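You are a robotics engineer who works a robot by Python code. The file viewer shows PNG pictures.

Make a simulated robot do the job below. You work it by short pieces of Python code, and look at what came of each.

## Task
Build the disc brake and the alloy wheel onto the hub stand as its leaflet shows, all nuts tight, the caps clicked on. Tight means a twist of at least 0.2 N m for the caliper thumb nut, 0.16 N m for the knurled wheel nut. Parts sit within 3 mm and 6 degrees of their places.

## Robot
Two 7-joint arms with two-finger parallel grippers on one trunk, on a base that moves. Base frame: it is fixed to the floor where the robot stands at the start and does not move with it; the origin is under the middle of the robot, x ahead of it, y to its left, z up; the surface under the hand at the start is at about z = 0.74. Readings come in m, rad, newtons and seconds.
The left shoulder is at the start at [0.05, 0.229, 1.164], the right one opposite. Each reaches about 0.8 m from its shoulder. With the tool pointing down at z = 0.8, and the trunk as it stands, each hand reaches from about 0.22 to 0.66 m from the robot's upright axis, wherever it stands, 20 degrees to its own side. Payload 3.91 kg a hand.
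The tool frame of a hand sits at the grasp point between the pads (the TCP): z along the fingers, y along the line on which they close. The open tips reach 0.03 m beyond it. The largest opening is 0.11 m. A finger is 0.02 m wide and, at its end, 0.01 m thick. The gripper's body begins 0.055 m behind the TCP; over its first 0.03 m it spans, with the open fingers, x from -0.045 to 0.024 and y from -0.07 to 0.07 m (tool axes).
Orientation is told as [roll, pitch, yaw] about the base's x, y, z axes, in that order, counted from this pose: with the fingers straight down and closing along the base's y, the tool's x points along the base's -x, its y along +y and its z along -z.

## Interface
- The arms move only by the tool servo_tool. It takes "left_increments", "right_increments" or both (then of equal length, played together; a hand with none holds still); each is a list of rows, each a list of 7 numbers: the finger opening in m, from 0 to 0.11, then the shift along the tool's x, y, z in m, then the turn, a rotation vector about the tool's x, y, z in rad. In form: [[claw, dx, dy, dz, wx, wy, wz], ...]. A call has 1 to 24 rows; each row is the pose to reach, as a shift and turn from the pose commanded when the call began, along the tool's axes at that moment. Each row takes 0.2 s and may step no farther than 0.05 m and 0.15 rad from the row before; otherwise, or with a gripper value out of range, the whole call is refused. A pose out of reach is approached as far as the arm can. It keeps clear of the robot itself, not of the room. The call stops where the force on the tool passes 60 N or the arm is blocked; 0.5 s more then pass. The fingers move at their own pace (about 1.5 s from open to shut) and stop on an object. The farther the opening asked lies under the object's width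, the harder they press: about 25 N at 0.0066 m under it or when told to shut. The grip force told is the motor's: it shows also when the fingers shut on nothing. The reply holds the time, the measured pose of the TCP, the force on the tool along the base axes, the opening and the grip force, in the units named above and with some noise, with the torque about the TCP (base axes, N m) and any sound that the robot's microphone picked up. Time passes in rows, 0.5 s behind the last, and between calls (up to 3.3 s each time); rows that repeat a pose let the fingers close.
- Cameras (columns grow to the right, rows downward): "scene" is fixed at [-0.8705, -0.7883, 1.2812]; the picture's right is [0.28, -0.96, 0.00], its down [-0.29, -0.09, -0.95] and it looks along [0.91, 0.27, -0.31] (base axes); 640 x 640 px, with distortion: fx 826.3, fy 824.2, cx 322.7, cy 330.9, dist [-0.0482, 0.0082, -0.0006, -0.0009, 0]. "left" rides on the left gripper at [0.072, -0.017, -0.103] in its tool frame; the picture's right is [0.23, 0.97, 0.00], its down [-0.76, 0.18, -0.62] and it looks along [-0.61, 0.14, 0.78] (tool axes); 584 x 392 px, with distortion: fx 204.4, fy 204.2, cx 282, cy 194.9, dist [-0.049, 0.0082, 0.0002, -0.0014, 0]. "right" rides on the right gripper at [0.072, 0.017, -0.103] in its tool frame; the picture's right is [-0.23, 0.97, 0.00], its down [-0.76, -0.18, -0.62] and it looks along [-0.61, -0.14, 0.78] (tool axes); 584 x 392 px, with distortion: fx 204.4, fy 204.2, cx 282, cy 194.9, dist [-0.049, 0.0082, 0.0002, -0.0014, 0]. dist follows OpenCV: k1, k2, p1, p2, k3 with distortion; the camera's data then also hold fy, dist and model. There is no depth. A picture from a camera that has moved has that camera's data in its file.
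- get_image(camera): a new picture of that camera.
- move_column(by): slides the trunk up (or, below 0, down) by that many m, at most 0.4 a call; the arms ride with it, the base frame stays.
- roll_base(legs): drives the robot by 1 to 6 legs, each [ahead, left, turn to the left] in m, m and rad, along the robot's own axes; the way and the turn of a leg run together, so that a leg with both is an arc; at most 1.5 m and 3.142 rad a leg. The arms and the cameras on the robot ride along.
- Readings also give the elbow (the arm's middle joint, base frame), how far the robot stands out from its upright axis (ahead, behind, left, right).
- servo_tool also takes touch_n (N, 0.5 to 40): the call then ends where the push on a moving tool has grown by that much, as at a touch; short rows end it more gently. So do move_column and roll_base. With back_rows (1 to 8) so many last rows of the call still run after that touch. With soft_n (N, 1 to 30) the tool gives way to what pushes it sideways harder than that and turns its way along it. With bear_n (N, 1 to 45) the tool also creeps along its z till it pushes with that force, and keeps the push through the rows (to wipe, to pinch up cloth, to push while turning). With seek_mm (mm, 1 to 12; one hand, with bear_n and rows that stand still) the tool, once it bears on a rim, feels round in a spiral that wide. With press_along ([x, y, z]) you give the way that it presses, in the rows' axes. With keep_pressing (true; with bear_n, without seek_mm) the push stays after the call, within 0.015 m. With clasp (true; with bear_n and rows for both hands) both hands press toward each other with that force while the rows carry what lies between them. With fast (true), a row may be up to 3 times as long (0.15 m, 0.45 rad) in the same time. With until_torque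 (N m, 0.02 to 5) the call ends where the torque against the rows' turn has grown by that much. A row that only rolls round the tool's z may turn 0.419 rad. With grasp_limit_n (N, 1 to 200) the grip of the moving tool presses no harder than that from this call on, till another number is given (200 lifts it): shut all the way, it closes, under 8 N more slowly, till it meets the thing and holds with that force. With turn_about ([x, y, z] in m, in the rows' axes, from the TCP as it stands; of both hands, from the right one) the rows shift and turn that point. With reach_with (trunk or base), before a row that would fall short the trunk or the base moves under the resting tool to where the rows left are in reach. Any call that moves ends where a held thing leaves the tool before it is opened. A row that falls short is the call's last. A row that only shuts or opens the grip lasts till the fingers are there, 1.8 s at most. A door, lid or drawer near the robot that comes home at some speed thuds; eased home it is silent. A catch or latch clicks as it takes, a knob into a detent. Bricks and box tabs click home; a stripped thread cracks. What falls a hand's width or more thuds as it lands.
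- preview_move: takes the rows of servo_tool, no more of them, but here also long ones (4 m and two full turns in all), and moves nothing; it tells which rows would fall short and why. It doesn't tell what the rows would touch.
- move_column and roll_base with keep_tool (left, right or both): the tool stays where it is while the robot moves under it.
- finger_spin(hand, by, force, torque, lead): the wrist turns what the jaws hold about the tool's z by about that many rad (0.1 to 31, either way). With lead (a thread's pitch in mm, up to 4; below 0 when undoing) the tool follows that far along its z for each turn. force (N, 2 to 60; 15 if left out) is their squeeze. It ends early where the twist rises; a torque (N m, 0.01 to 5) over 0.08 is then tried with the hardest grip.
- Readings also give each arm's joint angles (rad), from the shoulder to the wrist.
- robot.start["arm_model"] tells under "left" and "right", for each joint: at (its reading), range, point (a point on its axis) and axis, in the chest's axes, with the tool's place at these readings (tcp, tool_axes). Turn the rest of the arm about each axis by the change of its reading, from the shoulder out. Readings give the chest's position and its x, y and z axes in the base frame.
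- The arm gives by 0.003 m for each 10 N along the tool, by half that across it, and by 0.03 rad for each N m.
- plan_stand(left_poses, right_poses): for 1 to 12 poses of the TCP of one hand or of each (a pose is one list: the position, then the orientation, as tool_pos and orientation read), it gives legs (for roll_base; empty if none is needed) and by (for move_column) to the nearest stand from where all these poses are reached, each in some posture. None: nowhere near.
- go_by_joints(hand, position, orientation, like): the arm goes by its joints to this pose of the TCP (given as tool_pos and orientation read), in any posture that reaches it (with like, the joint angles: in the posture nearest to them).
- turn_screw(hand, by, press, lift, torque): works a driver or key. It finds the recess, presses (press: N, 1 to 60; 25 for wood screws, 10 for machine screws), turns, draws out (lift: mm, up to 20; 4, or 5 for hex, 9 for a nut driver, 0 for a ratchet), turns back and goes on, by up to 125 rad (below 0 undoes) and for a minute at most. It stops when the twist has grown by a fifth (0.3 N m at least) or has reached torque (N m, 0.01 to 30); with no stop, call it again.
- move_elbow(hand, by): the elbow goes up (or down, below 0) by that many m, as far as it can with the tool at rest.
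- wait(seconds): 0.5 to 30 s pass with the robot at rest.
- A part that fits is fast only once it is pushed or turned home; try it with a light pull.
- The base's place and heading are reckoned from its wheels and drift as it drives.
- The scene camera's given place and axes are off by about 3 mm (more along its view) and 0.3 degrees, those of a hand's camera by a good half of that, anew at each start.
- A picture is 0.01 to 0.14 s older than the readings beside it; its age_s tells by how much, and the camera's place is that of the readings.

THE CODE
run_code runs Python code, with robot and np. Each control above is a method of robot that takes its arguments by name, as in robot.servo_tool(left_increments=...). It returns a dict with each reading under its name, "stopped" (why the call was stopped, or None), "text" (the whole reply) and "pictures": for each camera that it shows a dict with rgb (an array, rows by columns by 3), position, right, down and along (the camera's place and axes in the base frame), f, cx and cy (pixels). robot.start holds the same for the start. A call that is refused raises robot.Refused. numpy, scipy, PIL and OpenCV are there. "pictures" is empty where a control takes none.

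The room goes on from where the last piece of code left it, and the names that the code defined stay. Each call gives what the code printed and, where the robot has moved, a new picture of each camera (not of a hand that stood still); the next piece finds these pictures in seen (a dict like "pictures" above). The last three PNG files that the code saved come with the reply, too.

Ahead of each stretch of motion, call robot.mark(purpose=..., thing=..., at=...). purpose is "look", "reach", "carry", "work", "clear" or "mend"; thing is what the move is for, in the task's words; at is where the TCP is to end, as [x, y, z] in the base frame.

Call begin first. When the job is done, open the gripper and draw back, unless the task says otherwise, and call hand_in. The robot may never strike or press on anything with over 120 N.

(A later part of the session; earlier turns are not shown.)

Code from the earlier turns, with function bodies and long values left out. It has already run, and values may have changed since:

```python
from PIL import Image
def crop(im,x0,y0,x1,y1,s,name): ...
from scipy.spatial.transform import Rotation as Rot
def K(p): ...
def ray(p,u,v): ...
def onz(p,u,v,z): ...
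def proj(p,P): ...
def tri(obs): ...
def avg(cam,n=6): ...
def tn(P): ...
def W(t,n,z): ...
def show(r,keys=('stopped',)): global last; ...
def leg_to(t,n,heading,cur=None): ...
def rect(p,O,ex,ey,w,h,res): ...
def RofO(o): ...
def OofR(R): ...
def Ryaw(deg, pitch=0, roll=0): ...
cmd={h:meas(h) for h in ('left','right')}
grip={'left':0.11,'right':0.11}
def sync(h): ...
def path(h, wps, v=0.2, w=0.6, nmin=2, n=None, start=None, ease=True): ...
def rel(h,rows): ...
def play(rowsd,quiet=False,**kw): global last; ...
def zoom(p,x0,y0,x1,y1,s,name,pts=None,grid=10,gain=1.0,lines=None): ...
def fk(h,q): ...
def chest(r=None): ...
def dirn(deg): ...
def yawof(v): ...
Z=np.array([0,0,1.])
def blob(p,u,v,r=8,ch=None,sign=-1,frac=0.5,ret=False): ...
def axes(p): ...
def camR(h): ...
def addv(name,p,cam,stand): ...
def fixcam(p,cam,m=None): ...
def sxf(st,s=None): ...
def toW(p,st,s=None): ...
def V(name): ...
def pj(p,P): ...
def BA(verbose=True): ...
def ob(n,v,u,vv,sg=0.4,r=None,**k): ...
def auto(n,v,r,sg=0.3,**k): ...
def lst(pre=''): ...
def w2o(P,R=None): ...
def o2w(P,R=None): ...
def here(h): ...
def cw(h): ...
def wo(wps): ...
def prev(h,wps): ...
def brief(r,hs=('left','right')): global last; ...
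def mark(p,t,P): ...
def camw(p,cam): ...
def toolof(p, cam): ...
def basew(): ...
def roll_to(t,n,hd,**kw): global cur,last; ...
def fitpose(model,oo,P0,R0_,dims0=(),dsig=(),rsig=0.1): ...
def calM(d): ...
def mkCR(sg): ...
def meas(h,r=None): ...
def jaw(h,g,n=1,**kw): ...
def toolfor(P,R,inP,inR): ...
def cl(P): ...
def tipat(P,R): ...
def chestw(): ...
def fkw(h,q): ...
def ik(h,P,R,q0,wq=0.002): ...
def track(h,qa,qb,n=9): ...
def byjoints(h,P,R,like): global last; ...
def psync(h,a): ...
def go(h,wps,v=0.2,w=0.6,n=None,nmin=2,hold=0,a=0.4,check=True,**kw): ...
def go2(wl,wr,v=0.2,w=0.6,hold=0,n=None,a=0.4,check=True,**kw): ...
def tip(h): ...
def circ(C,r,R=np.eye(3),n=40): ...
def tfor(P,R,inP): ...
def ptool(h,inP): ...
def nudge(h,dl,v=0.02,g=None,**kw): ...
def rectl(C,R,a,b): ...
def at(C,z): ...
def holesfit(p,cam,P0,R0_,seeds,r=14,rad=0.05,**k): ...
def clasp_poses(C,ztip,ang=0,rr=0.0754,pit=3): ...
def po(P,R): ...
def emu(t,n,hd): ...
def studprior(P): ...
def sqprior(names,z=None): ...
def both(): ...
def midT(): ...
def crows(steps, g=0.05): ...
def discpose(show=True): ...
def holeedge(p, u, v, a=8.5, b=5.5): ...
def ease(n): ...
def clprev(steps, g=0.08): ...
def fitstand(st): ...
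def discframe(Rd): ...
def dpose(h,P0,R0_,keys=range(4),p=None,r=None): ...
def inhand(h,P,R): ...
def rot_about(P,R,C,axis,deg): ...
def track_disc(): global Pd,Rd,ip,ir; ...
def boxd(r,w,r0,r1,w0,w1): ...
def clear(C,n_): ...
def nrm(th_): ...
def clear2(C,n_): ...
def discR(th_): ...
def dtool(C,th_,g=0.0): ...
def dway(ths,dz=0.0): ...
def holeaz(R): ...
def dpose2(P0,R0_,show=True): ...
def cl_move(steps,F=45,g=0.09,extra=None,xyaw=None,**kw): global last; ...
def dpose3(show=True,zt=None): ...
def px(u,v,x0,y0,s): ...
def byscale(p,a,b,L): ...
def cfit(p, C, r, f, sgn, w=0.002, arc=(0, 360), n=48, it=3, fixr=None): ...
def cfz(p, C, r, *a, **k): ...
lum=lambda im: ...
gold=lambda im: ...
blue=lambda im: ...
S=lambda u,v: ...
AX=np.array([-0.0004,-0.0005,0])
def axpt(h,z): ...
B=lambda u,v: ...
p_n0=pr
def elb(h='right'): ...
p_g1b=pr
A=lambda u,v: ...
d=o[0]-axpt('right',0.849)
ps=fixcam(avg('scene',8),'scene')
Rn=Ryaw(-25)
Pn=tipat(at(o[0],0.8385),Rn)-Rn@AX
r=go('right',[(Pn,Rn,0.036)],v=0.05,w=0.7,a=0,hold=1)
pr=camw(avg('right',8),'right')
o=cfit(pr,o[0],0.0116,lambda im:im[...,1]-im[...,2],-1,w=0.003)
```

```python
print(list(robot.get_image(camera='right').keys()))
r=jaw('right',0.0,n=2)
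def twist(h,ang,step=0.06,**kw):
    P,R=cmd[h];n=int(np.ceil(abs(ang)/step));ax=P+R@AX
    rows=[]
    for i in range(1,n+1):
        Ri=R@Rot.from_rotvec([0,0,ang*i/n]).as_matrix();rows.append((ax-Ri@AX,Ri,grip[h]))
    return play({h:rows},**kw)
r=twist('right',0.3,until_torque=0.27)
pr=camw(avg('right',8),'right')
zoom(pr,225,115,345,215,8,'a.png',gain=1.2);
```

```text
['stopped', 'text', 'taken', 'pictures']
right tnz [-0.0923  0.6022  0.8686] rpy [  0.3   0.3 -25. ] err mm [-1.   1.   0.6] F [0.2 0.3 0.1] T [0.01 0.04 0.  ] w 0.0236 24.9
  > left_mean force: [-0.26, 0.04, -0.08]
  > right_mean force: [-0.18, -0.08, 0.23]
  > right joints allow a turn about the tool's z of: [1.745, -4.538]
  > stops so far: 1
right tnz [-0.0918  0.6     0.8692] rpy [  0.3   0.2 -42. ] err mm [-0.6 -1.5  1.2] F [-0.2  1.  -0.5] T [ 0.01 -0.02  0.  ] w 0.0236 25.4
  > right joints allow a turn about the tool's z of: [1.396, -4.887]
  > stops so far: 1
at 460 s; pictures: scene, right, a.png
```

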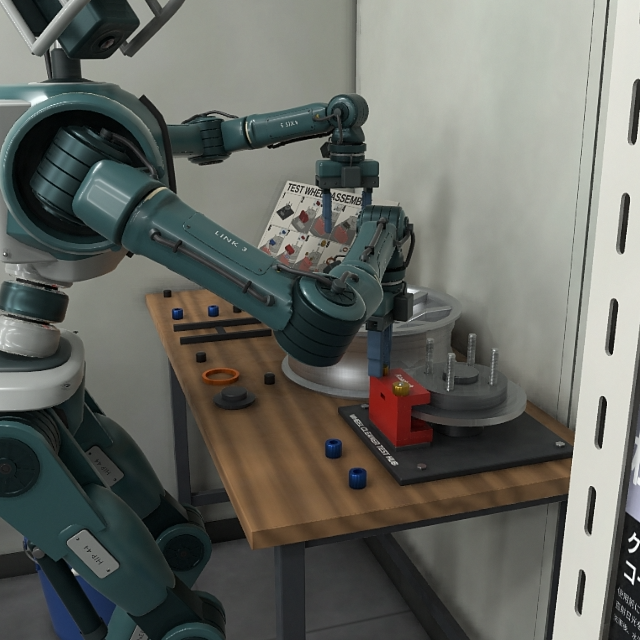

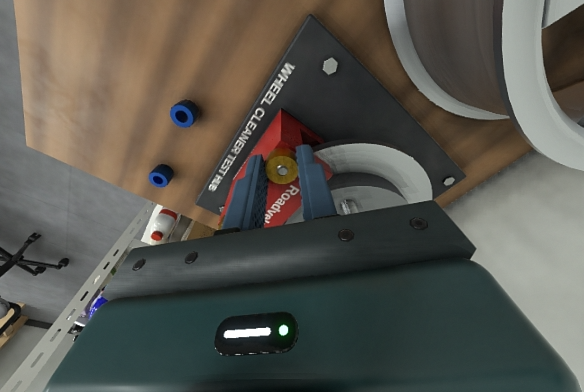

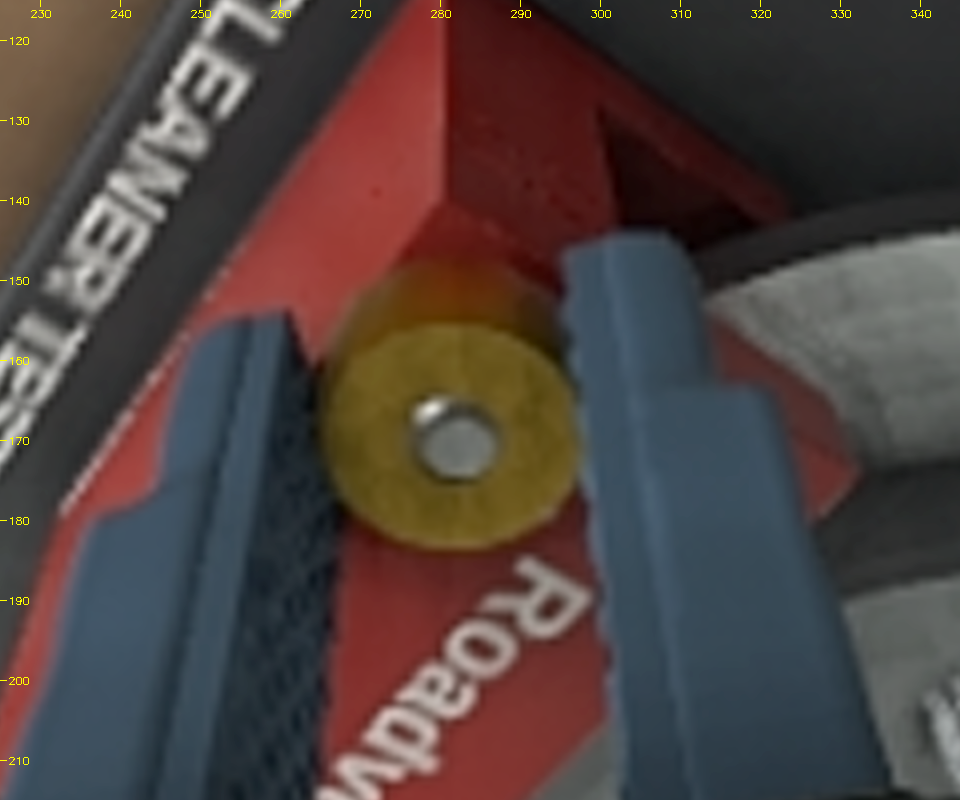

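```python
def protr(p,C,show=None):
    o=cfit(p,C,0.0116,lambda im:im[...,1]-im[...,2],-1,w=0.003)
    i=cfit(p,o[0]+Z*0.002,0.0032,lambda im:im[...,2],-1,w=0.0012)
    d=i[0]-p['position'];k=np.array([d[0],d[1]])/d[2];dz=(o[0][:2]-i[0][:2])@k/(k@k)
    return round(i[0][2]+dz-o[0][2],5),round(i[1],5),o,i
a=protr(pr,W(-0.0925,0.6025,0.8485));print(a[:2])
z1=zoom(pr,260,145,305,190,14,None,gain=1.3,lines=[circ(a[2][0],a[2][1]),circ(a[3][0],a[3][1])])
r=twist('right',1.2,step=0.1,until_torque=0.27)
pr=camw(avg('right',10),'right')
a=protr(pr,W(-0.0925,0.6025,0.8485));print(a[:2])
z2=zoom(pr,260,145,305,190,14,None,gain=1.3,lines=[circ(a[2][0],a[2][1]),circ(a[3][0],a[3][1])]);Image.fromarray(np.hstack([z1,z2])).save('a.png')
print('first nut before turning',protr(p_n0,W(-0.173,0.602,0.853))[:2])
```

```text
(np.float64(0.00135), np.float64(0.003))
right tnz [-0.091   0.6025  0.8681] rpy [   0.     0.4 -111.1] err mm [0.7 0.4 0.1] F [2.2 0.5 0.5] T [-0.01  0.02  0.01] w 0.0236 25.1
  > right joints allow a turn about the tool's z of: [0.175, -5.934]
  > stops so far: 1
(np.float64(0.00173), np.float64(0.00293))
first nut before turning (np.float64(-0.00135), np.float64(0.00288))
at 463 s; pictures: scene, right, a.png
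```

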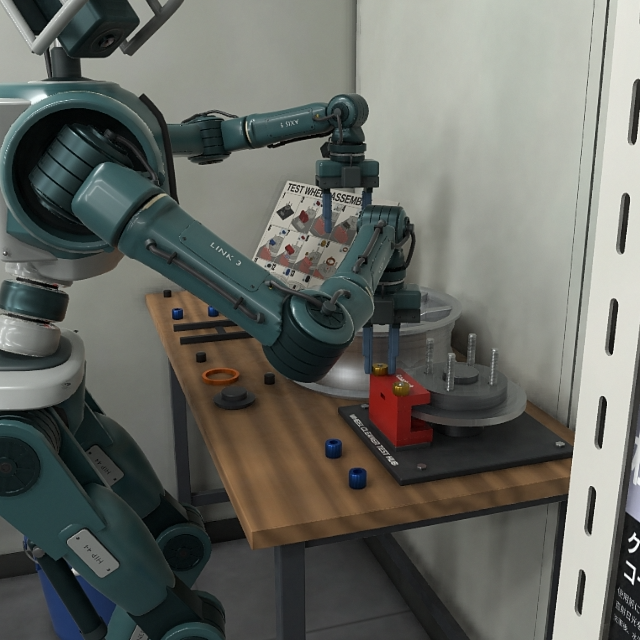

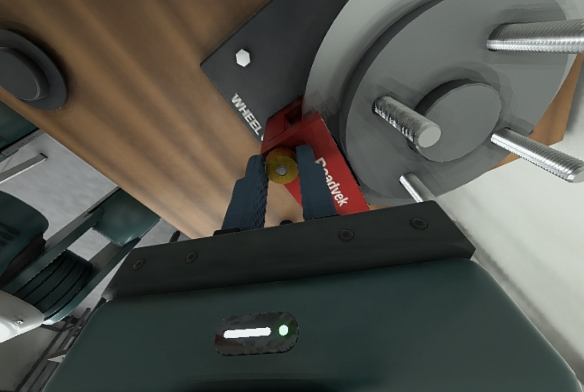

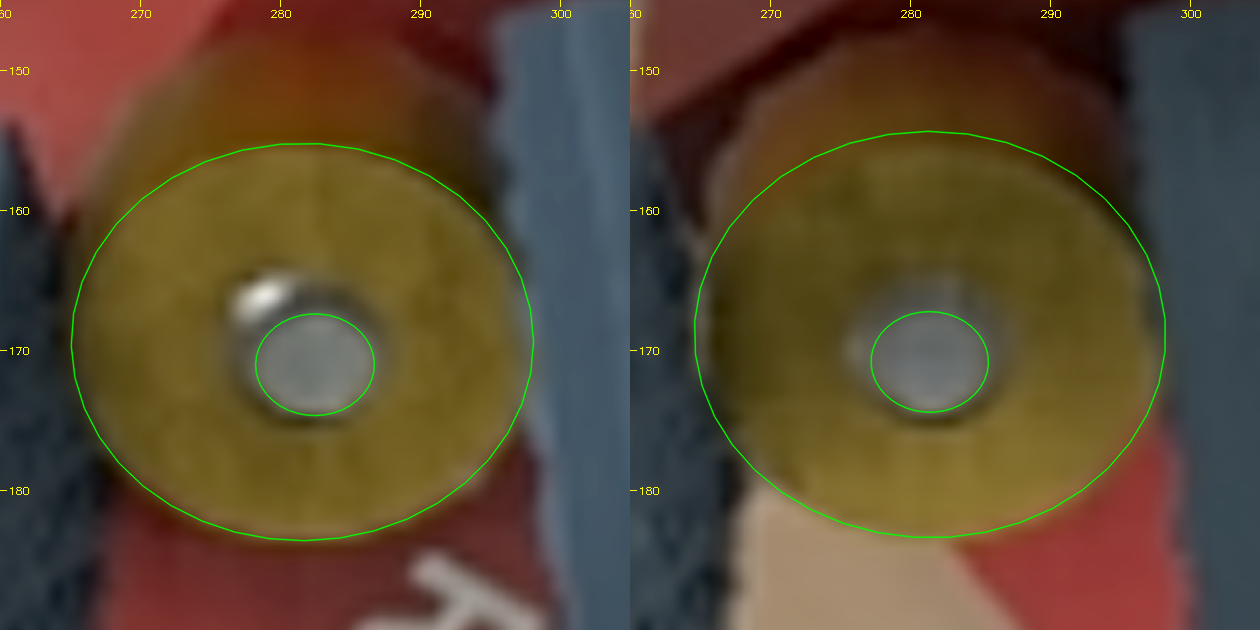

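```python
print('first nut tight',protr(p_g1b,W(-0.1731,0.6034,0.8469))[:2])
def roll(h,ang,g,step=0.3,dz=0,**kw):
    # pure roll about the tool's z (TCP), optional feed dz
    P,R=cmd[h];n=int(np.ceil(abs(ang)/step))
    rows=[(P+R[:,2]*dz*i/n,R@Rot.from_rotvec([0,0,ang*i/n]).as_matrix(),g) for i in range(1,n+1)]
    return play({h:rows},**kw)
r=jaw('right',0.034,quiet=True)
r=roll('right',-2.8,0.034,step=0.35)
pr=camw(avg('right',8),'right');a=protr(pr,W(-0.0925,0.6025,0.8485));print(a[:2],tn(a[2][0]-axpt('right',0.8485)),tn(tip('right')))
r=jaw('right',0.0,quiet=True)
r=roll('right',2.8,0.0,step=0.14,until_torque=0.27)
pr=camw(avg('right',10),'right')
a=protr(pr,W(-0.0925,0.6025,0.8485));print(a[:2],tn(tip('right')))
zoom(pr,260,145,305,190,14,'a.png',gain=1.3,lines=[circ(a[2][0],a[2][1]),circ(a[3][0],a[3][1])]);
```

```text
first nut tight (np.float64(0.00214), np.float64(0.00298))
right tnz [-0.0912  0.6022  0.868 ] rpy [ 0.2 -0.1 49.7] err mm [ 0.5  0.1 -0. ] F [ 0.8 -0.7  0.9] T [-0.01 -0.04 -0.02] w 0.0332 0.1
  > right joints allow a turn about the tool's z of: [2.967, -3.142]
  > stops so far: 1
(np.float64(0.00302), np.float64(0.00297)) [-0.0006  0.0001  0.    ] [-0.0911  0.6021  0.8385]
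right tnz [-0.0937  0.602   0.8686] rpy [   0.    -0.1 -111.1] err mm [-2.  -0.1  0.6] F [-0.8 -0.1  0.7] T [ 0.   -0.04  0.01] w 0.0241 25.5
  > right joints allow a turn about the tool's z of: [0.175, -5.934]
  > stops so far: 1
(np.float64(0.00373), np.float64(0.00301)) [-0.0938  0.6019  0.8391]
at 471 s; pictures: scene, a.png
```

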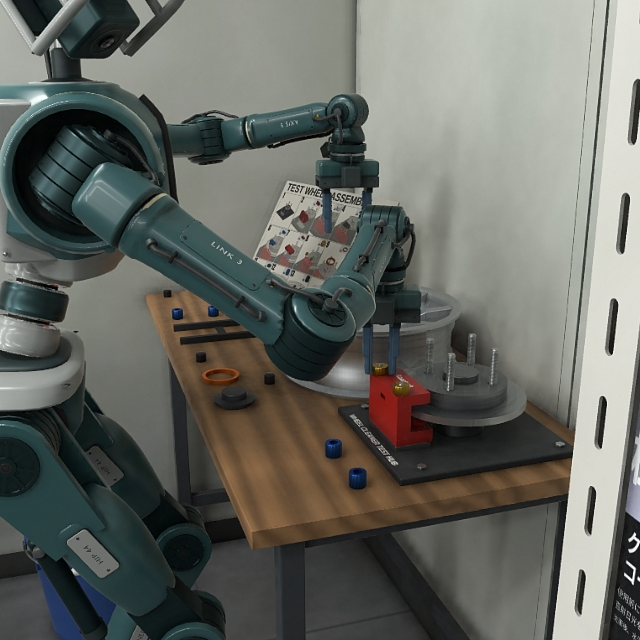

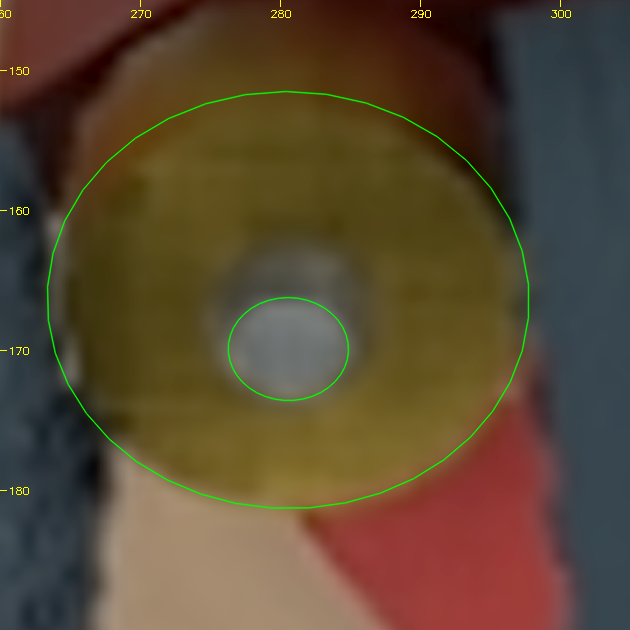

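```python
ps=fixcam(avg('scene',12),'scene')
zoom(ps,365,355,415,400,20,'b.png',gain=1.6,lines=[circ(W(-0.0928,0.6008,z),0.0117) for z in (0.8362,0.8482)]+[circ(W(-0.1728,0.6008,z),0.0117) for z in (0.8362,0.8482)]);
zoom(pr,235,115,335,205,10,'a.png',gain=1.8);
print(r['text'])
```

```text
clock: 470.7
left_tool_pos: [0.614, -0.3956, 1.008]
left_orientation: [-0.001, 0.0, -2.663]
left_force: [0.9, -0.1, 0.8]
left_torque: [0.02, -0.02, 0.01]
left_grip_width: 0.06
left_gripper_force: 0.1
left_joint angles: [1.426, 0.897, -1.25, 1.618, -1.653, 1.784, 2.22]
left_elbow: [0.6444, -0.0994, 1.1373]
right_tool_pos: [0.2652, -0.546, 0.8695]
right_orientation: [0.0, -0.001, -2.896]
right_force: [-0.7, -0.4, 0.7]
right_torque: [-0.02, 0.03, 0.01]
right_grip_width: 0.0241
right_gripper_force: 25.5
right_joint angles: [0.906, 0.401, -1.03, 1.696, 0.977, -1.843, 2.897]
right_elbow: [-0.0289, -0.5287, 0.9888]
right joints allow a turn about the tool's z of: [0.175, -5.934]
trunk travel left (down, up): [-0.382, 0.121]
robot x, y, heading: [0.1179, -0.1143, -1.039]
stands out: [0.552, 0.295, 0.528, 0.403]
chest position: [0.1165, -0.1134, 1.1604]
chest axes: [[0.5045, -0.8634, 0.0], [0.8634, 0.5045, 0.0], [0.0, 0.0, 1.0]]
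stops so far: 1
at 471 s; pictures: b.png, a.png
```

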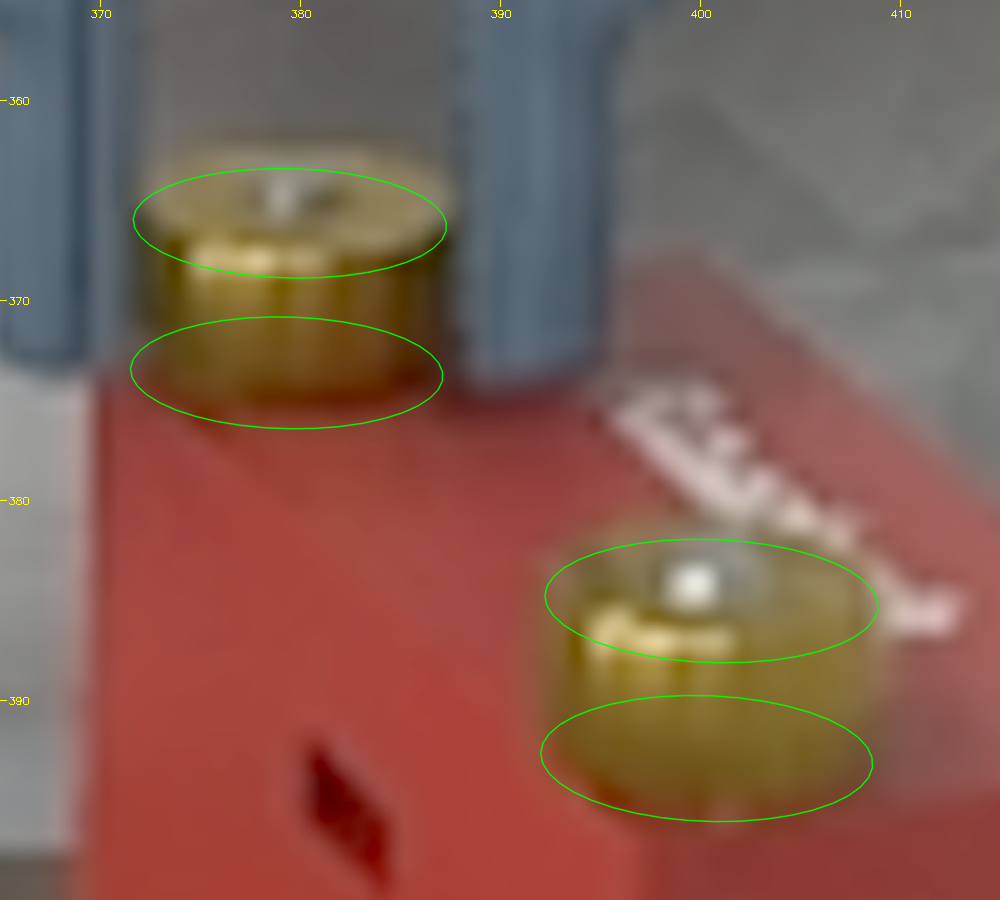

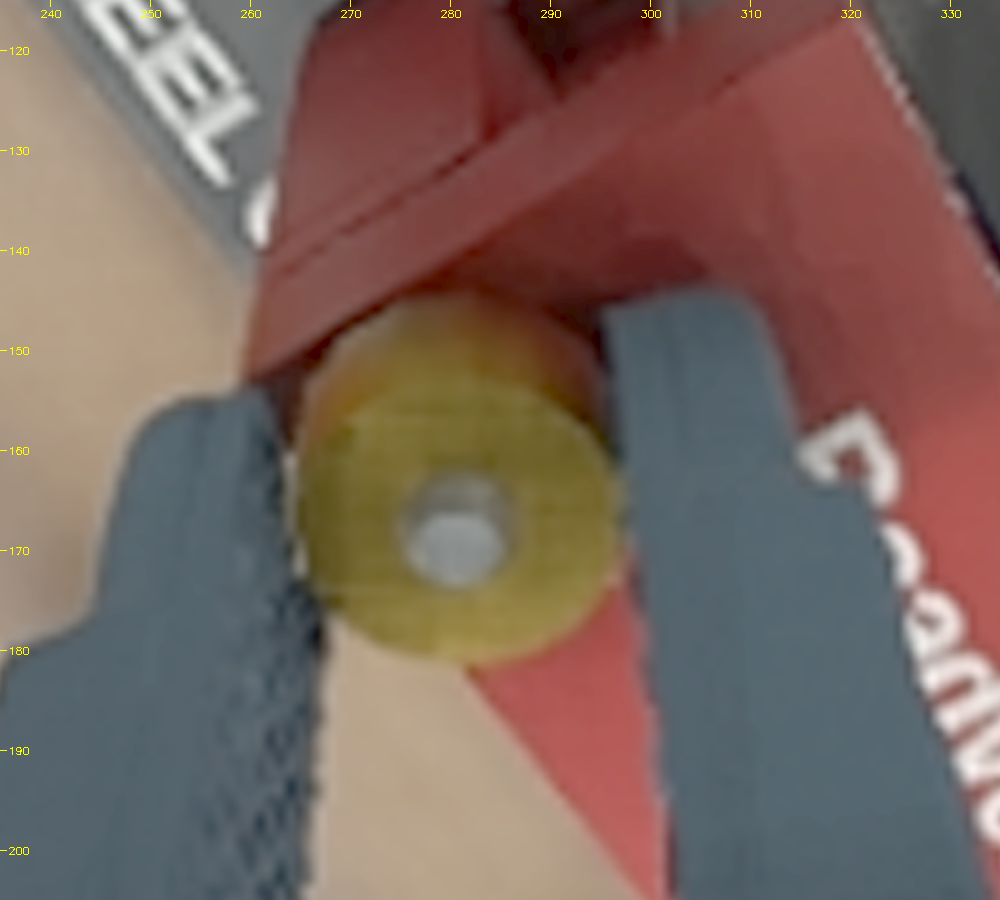

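```python
mark('mend','second caliper thumb nut',cw('right')[0]+Z*0.008)
r=nudge('right',[Z*0.008],v=0.01,touch_n=4)
print(tn(tip('right')))
ps=fixcam(avg('scene',12),'scene')
zoom(ps,365,350,415,395,20,'b.png',gain=1.6,lines=[circ(W(-0.0928,0.6008,z),0.0117) for z in (0.8362,0.8482)]+[circ(W(-0.1728,0.6008,z),0.0117) for z in (0.8362,0.8482)]);
pr=camw(avg('right',10),'right');zoom(pr,235,115,335,205,10,'a.png',gain=1.8);
```

```text
right tnz [-0.092   0.6026  0.8763] rpy [   0.     0.1 -110.8] err mm [-0.2  0.5  0.3] F [ 0.4 -0.2 -0.1] T [ 0.01 -0.03  0.  ] w 0.0241 25.1
  > right joints allow a turn about the tool's z of: [0.175, -5.934]
  > stops so far: 1
[-0.0919  0.6026  0.8468]
at 472 s; pictures: scene, right, b.png, a.png
```

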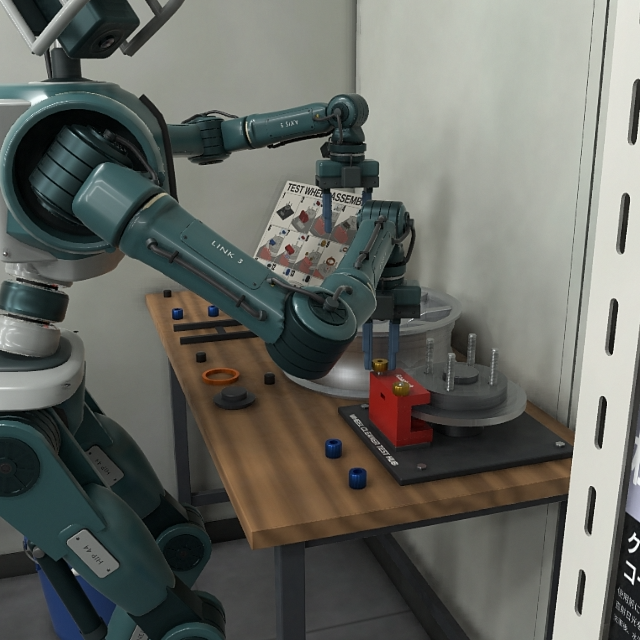

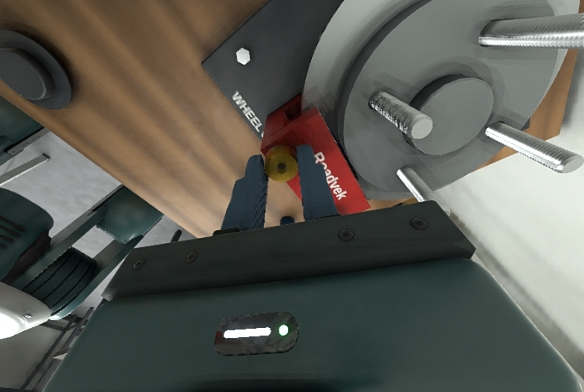

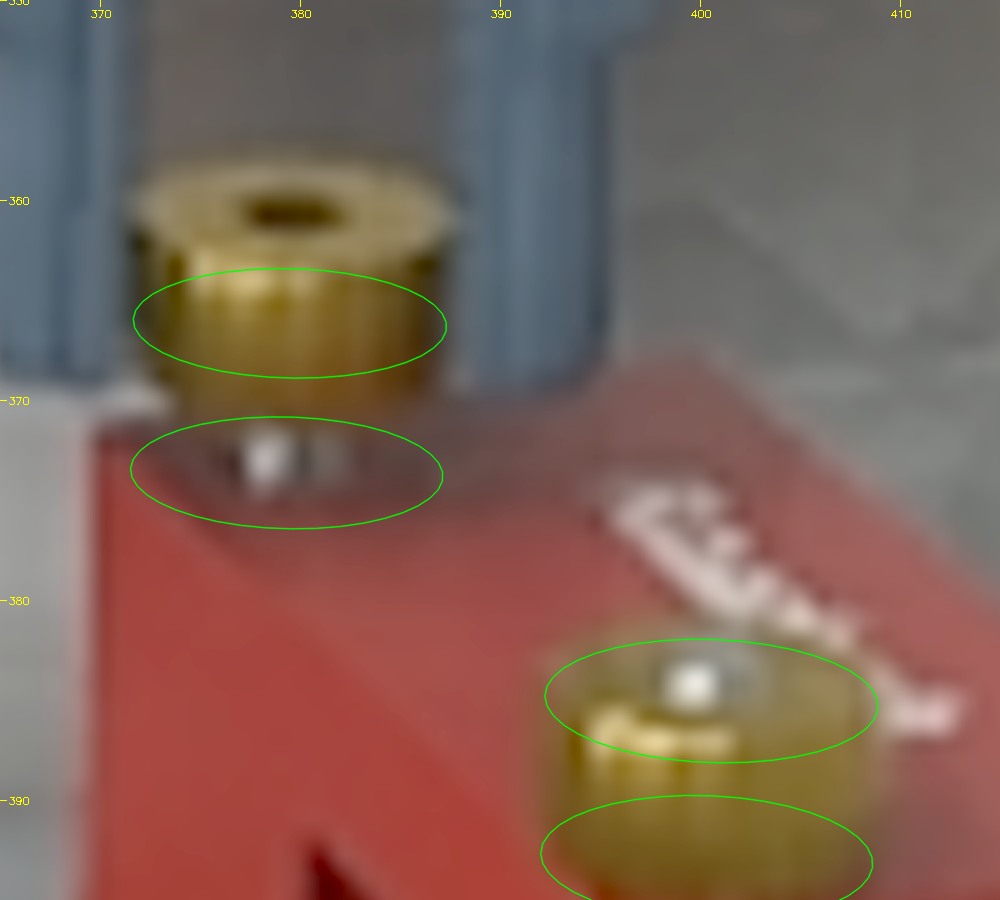

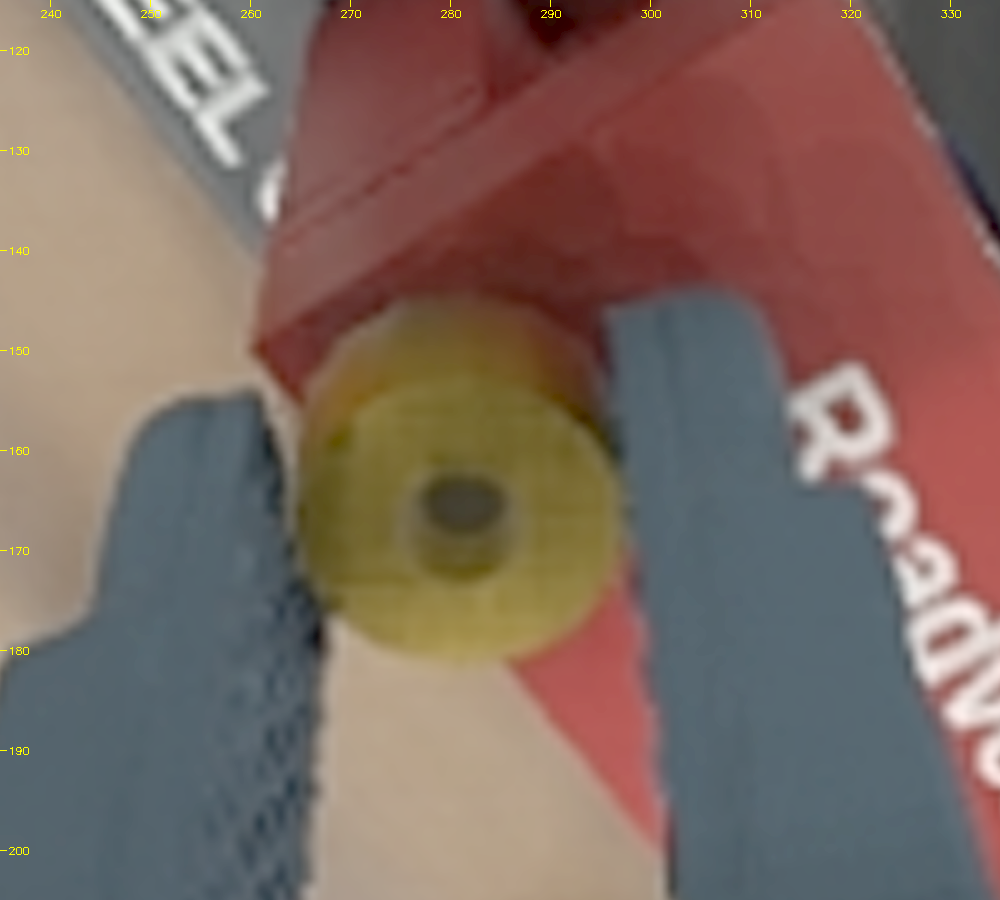

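```python
o=cfit(pr,W(-0.0925,0.6025,0.8565),0.0116,lambda im:im[...,1]-im[...,2],-1,w=0.003);P,R=here('right');print(R.T@(o[0]-P),o[1:])
r=roll('right',-2.4,0.0,step=0.3)
pr=camw(avg('right',10),'right');z1=zoom(pr,255,135,305,190,12,None,gain=1.6)
print(tn(tip('right')))
r=nudge('right',[-Z*0.011],v=0.005,touch_n=3)
print(tn(tip('right')))
pr=camw(avg('right',10),'right');z2=zoom(pr,255,135,305,190,12,None,gain=1.6);Image.fromarray(np.hstack([z1,z2])).save('a.png')
ps=fixcam(avg('scene',12),'scene')
zoom(ps,365,350,415,395,20,'b.png',gain=1.6,lines=[circ(W(-0.0928,0.6008,z),0.0117) for z in (0.8362,0.8482)]+[circ(W(-0.1728,0.6008,z),0.0117) for z in (0.8362,0.8482)]);
```

```text
[ 0.0002 -0.0007  0.0198] (np.float64(0.01195743592693132), 0.1843919885322386, 44)
right tnz [-0.0915  0.6018  0.8764] rpy [ 0.3 -0.1 26.7] err mm [ 0.2 -0.2  0.4] F [0.6 0.3 0.3] T [ 0.02  0.01 -0.01] w 0.0241 25.0
  > right joints allow a turn about the tool's z of: [2.618, -3.665]
  > stops so far: 1
[-0.0913  0.6018  0.8469]
right tnz [-0.0925  0.6017  0.8684] rpy [ 0.2 -0.1 26.6] err mm [0. 0. 0.] F [-1.1 -0.3  1.1] T [-0.01 -0.03  0.  ] w 0.0241 25.8
  > right joints allow a turn about the tool's z of: [2.618, -3.665]
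  > stops so far: 1
  > stopped in row 12 (right hand): the force on the tool changed by as much as was asked; the commanded pose now lies on the row's line, as far along as the tool got
STOPPED stopped in row 12 (right hand): the force on the tool changed by as much as was asked; the commanded pose now lies on the row's line, as far along as the tool got
[-0.0924  0.6017  0.8389]
at 477 s; pictures: scene, right, a.png, b.png
```

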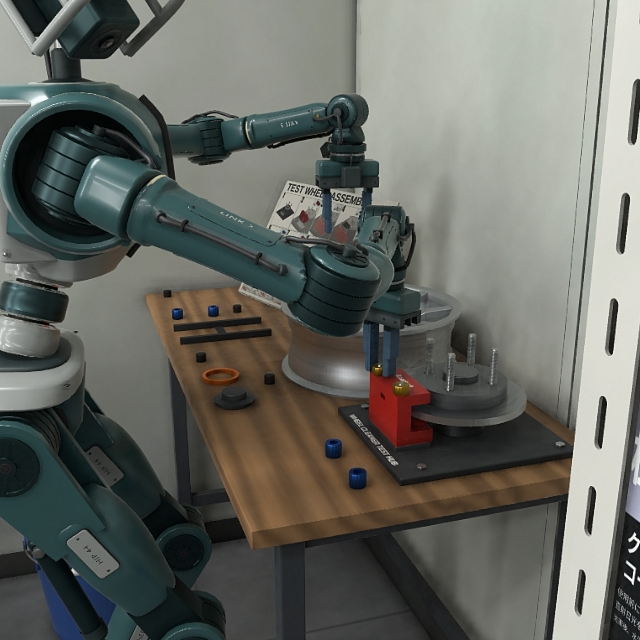

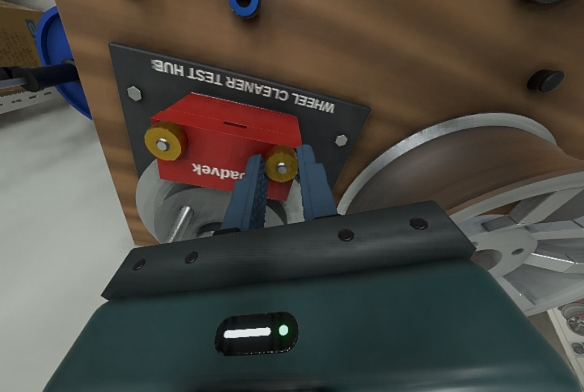

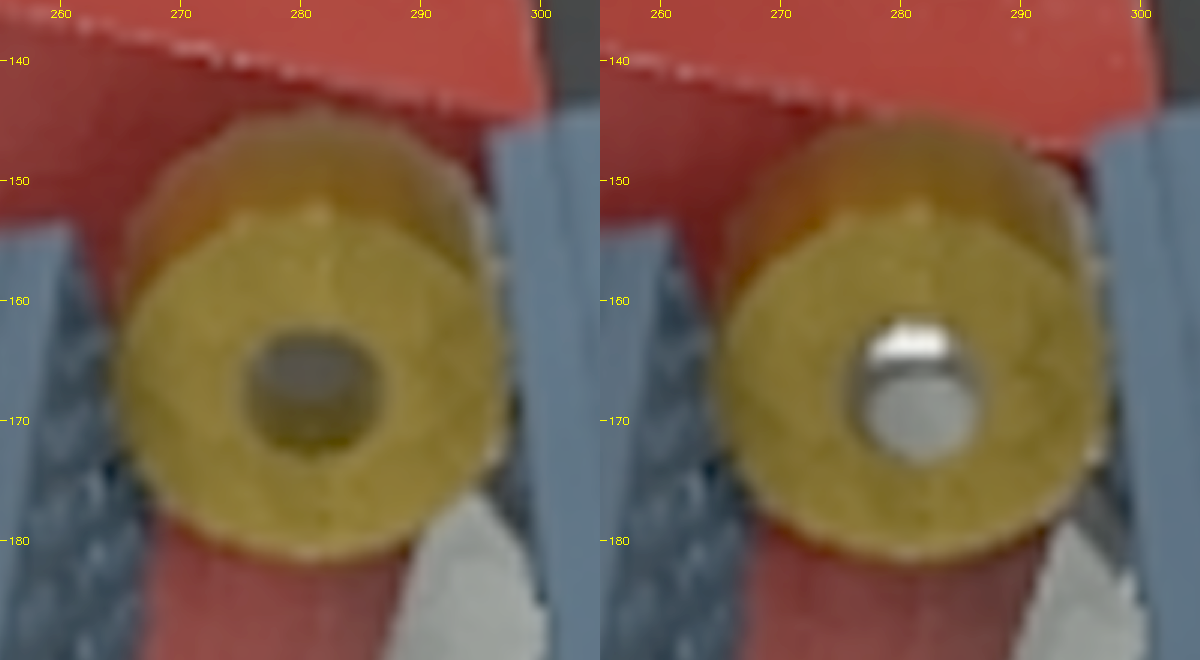

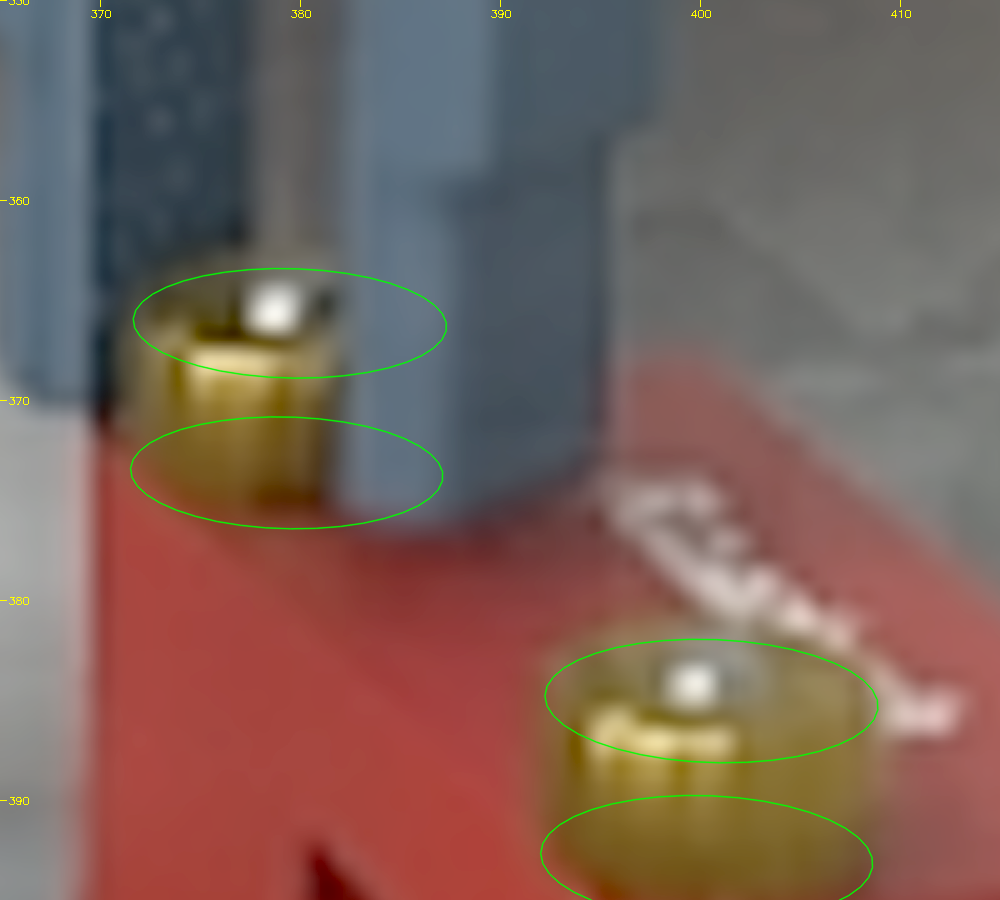

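```python
r=nudge('right',[Z*0.026],v=0.025,hold=1)
pr=camw(avg('right',10),'right');z1=zoom(pr,255,125,305,190,10,None,gain=1.6)
print(tn(tip('right')))
r=nudge('right',[-Z*0.028],v=0.012,touch_n=3)
print(tn(tip('right')))
pr=camw(avg('right',10),'right');z2=zoom(pr,255,125,305,190,10,None,gain=1.6);Image.fromarray(np.hstack([z1,z2])).save('a.png')
ps=fixcam(avg('scene',12),'scene')
zoom(ps,365,350,415,395,20,'b.png',gain=1.6,lines=[circ(W(-0.0928,0.6008,z),0.0117) for z in (0.8362,0.8482)]+[circ(W(-0.1728,0.6008,z),0.0117) for z in (0.8362,0.8482)]);
```

```text
right tnz [-0.0928  0.6025  0.8926] rpy [ 0.2 -0.1 26.5] err mm [-0.3  0.8 -1.8] F [-0.6 -0.  -0.2] T [ 0.01  0.01 -0.02] w 0.0241 25.5
  > right joints allow a turn about the tool's z of: [2.443, -3.665]
  > stops so far: 1
[-0.0927  0.6025  0.8631]
right tnz [-0.0915  0.6019  0.8685] rpy [ 0.2 -0.1 26.6] err mm [0. 0. 0.] F [0.1 0.1 0.8] T [-0.01  0.    0.01] w 0.0241 25.5
  > right joints allow a turn about the tool's z of: [2.618, -3.665]
  > stops so far: 1
  > stopped in row 13 (right hand): the force on the tool changed by as much as was asked; the commanded pose now lies on the row's line, as far along as the tool got
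STOPPED stopped in row 13 (right hand): the force on the tool changed by as much as was asked; the commanded pose now lies on the row's line, as far along as the tool got
[-0.0914  0.6019  0.839 ]
at 482 s; pictures: scene, a.png, b.png
```

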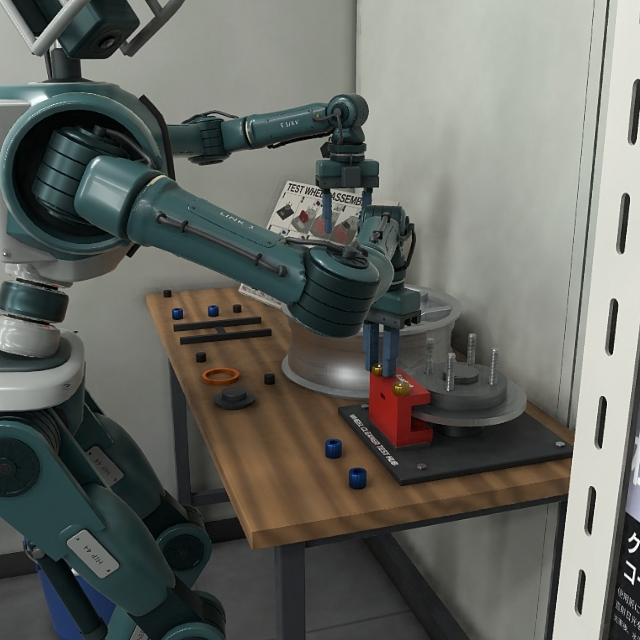

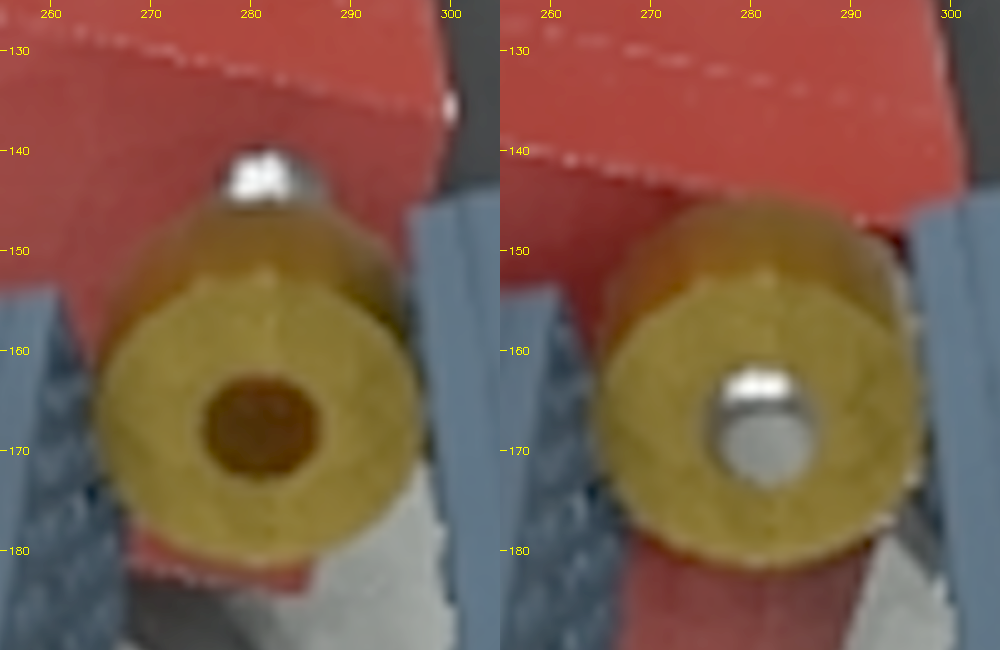

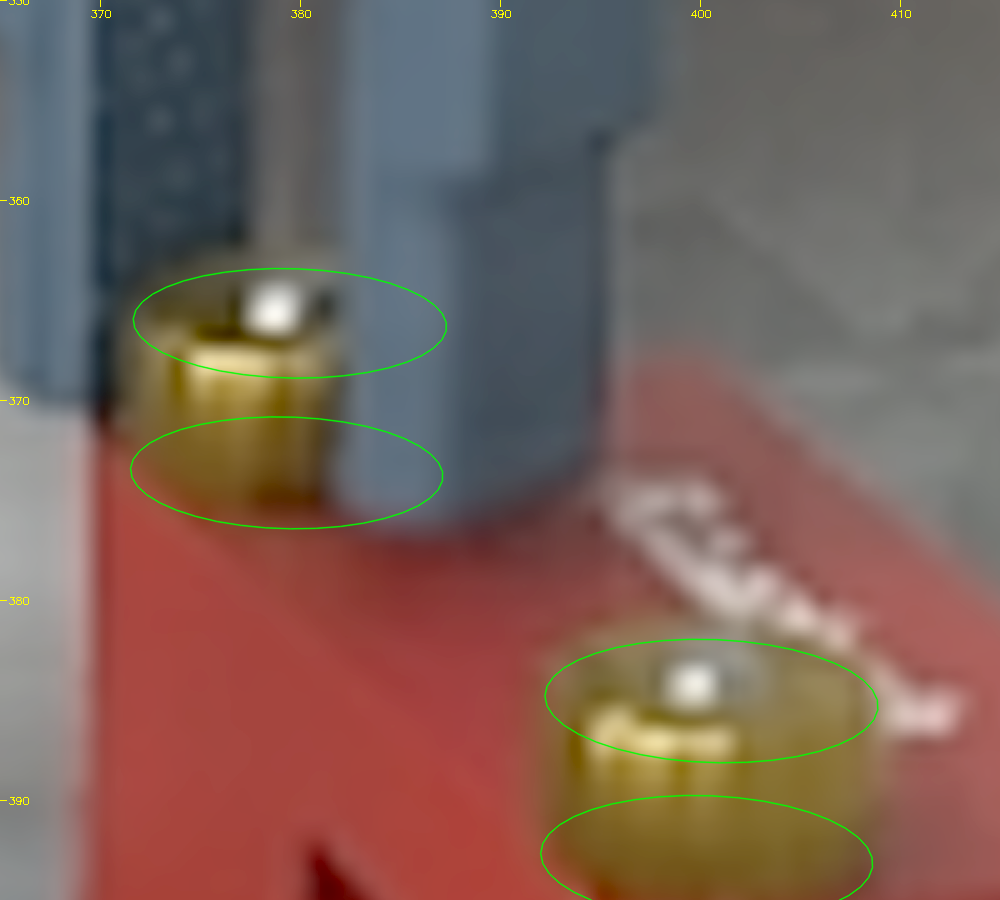

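```python
r=jaw('right',0.020)
r=nudge('right',[Z*0.065],v=0.05,hold=1)
pr=camw(avg('right',10),'right');p_hi=pr
zoom(pr,190,80,330,190,8,'a.png',gain=1.4);
P,R=here('right')
o=cfit(pr,ptool('right',np.array([0,-0.0006,0.0198])),0.0042,lambda im:im[...,1],1,w=0.002);print('hole in tool',R.T@(o[0]-P),o[1:])
o2=cfit(pr,o[0],0.0116,lambda im:im[...,1]-im[...,2],-1,w=0.002);print('rim in tool',R.T@(o2[0]-P),o2[1:])
ps=fixcam(avg('scene',12),'scene')
zoom(ps,360,315,420,395,12,'b.png',gain=1.6);
```

```text
right tnz [-0.0915  0.6019  0.8685] rpy [ 0.2 -0.1 26.5] err mm [-0.  0. -0.] F [ 0.4 -0.6 -0.4] T [-0.    0.02  0.  ] w 0.0241 15.2
  > left_mean force: [0.23, -0.13, 0.02]
  > right_mean force: [0.01, 0.15, 0.02]
  > right joints allow a turn about the tool's z of: [2.618, -3.665]
  > stops so far: 1
right tnz [-0.0924  0.6025  0.9318] rpy [ 0.1 -0.2 26.5] err mm [-0.8  0.6 -1.7] F [ 0.7  0.8 -1.1] T [-0.03 -0.01  0.01] w 0.0241 15.7
  > right joints allow a turn about the tool's z of: [2.443, -3.665]
  > stops so far: 1
hole in tool [-0.0004 -0.0006  0.0198] (np.float64(0.004238775486559185), 0.057716787305915965, 48)
rim in tool [ 0.0001 -0.0006  0.0198] (np.float64(0.011744490806020224), 0.11344588328641037, 48)
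at 485 s; pictures: scene, right, a.png, b.png
```

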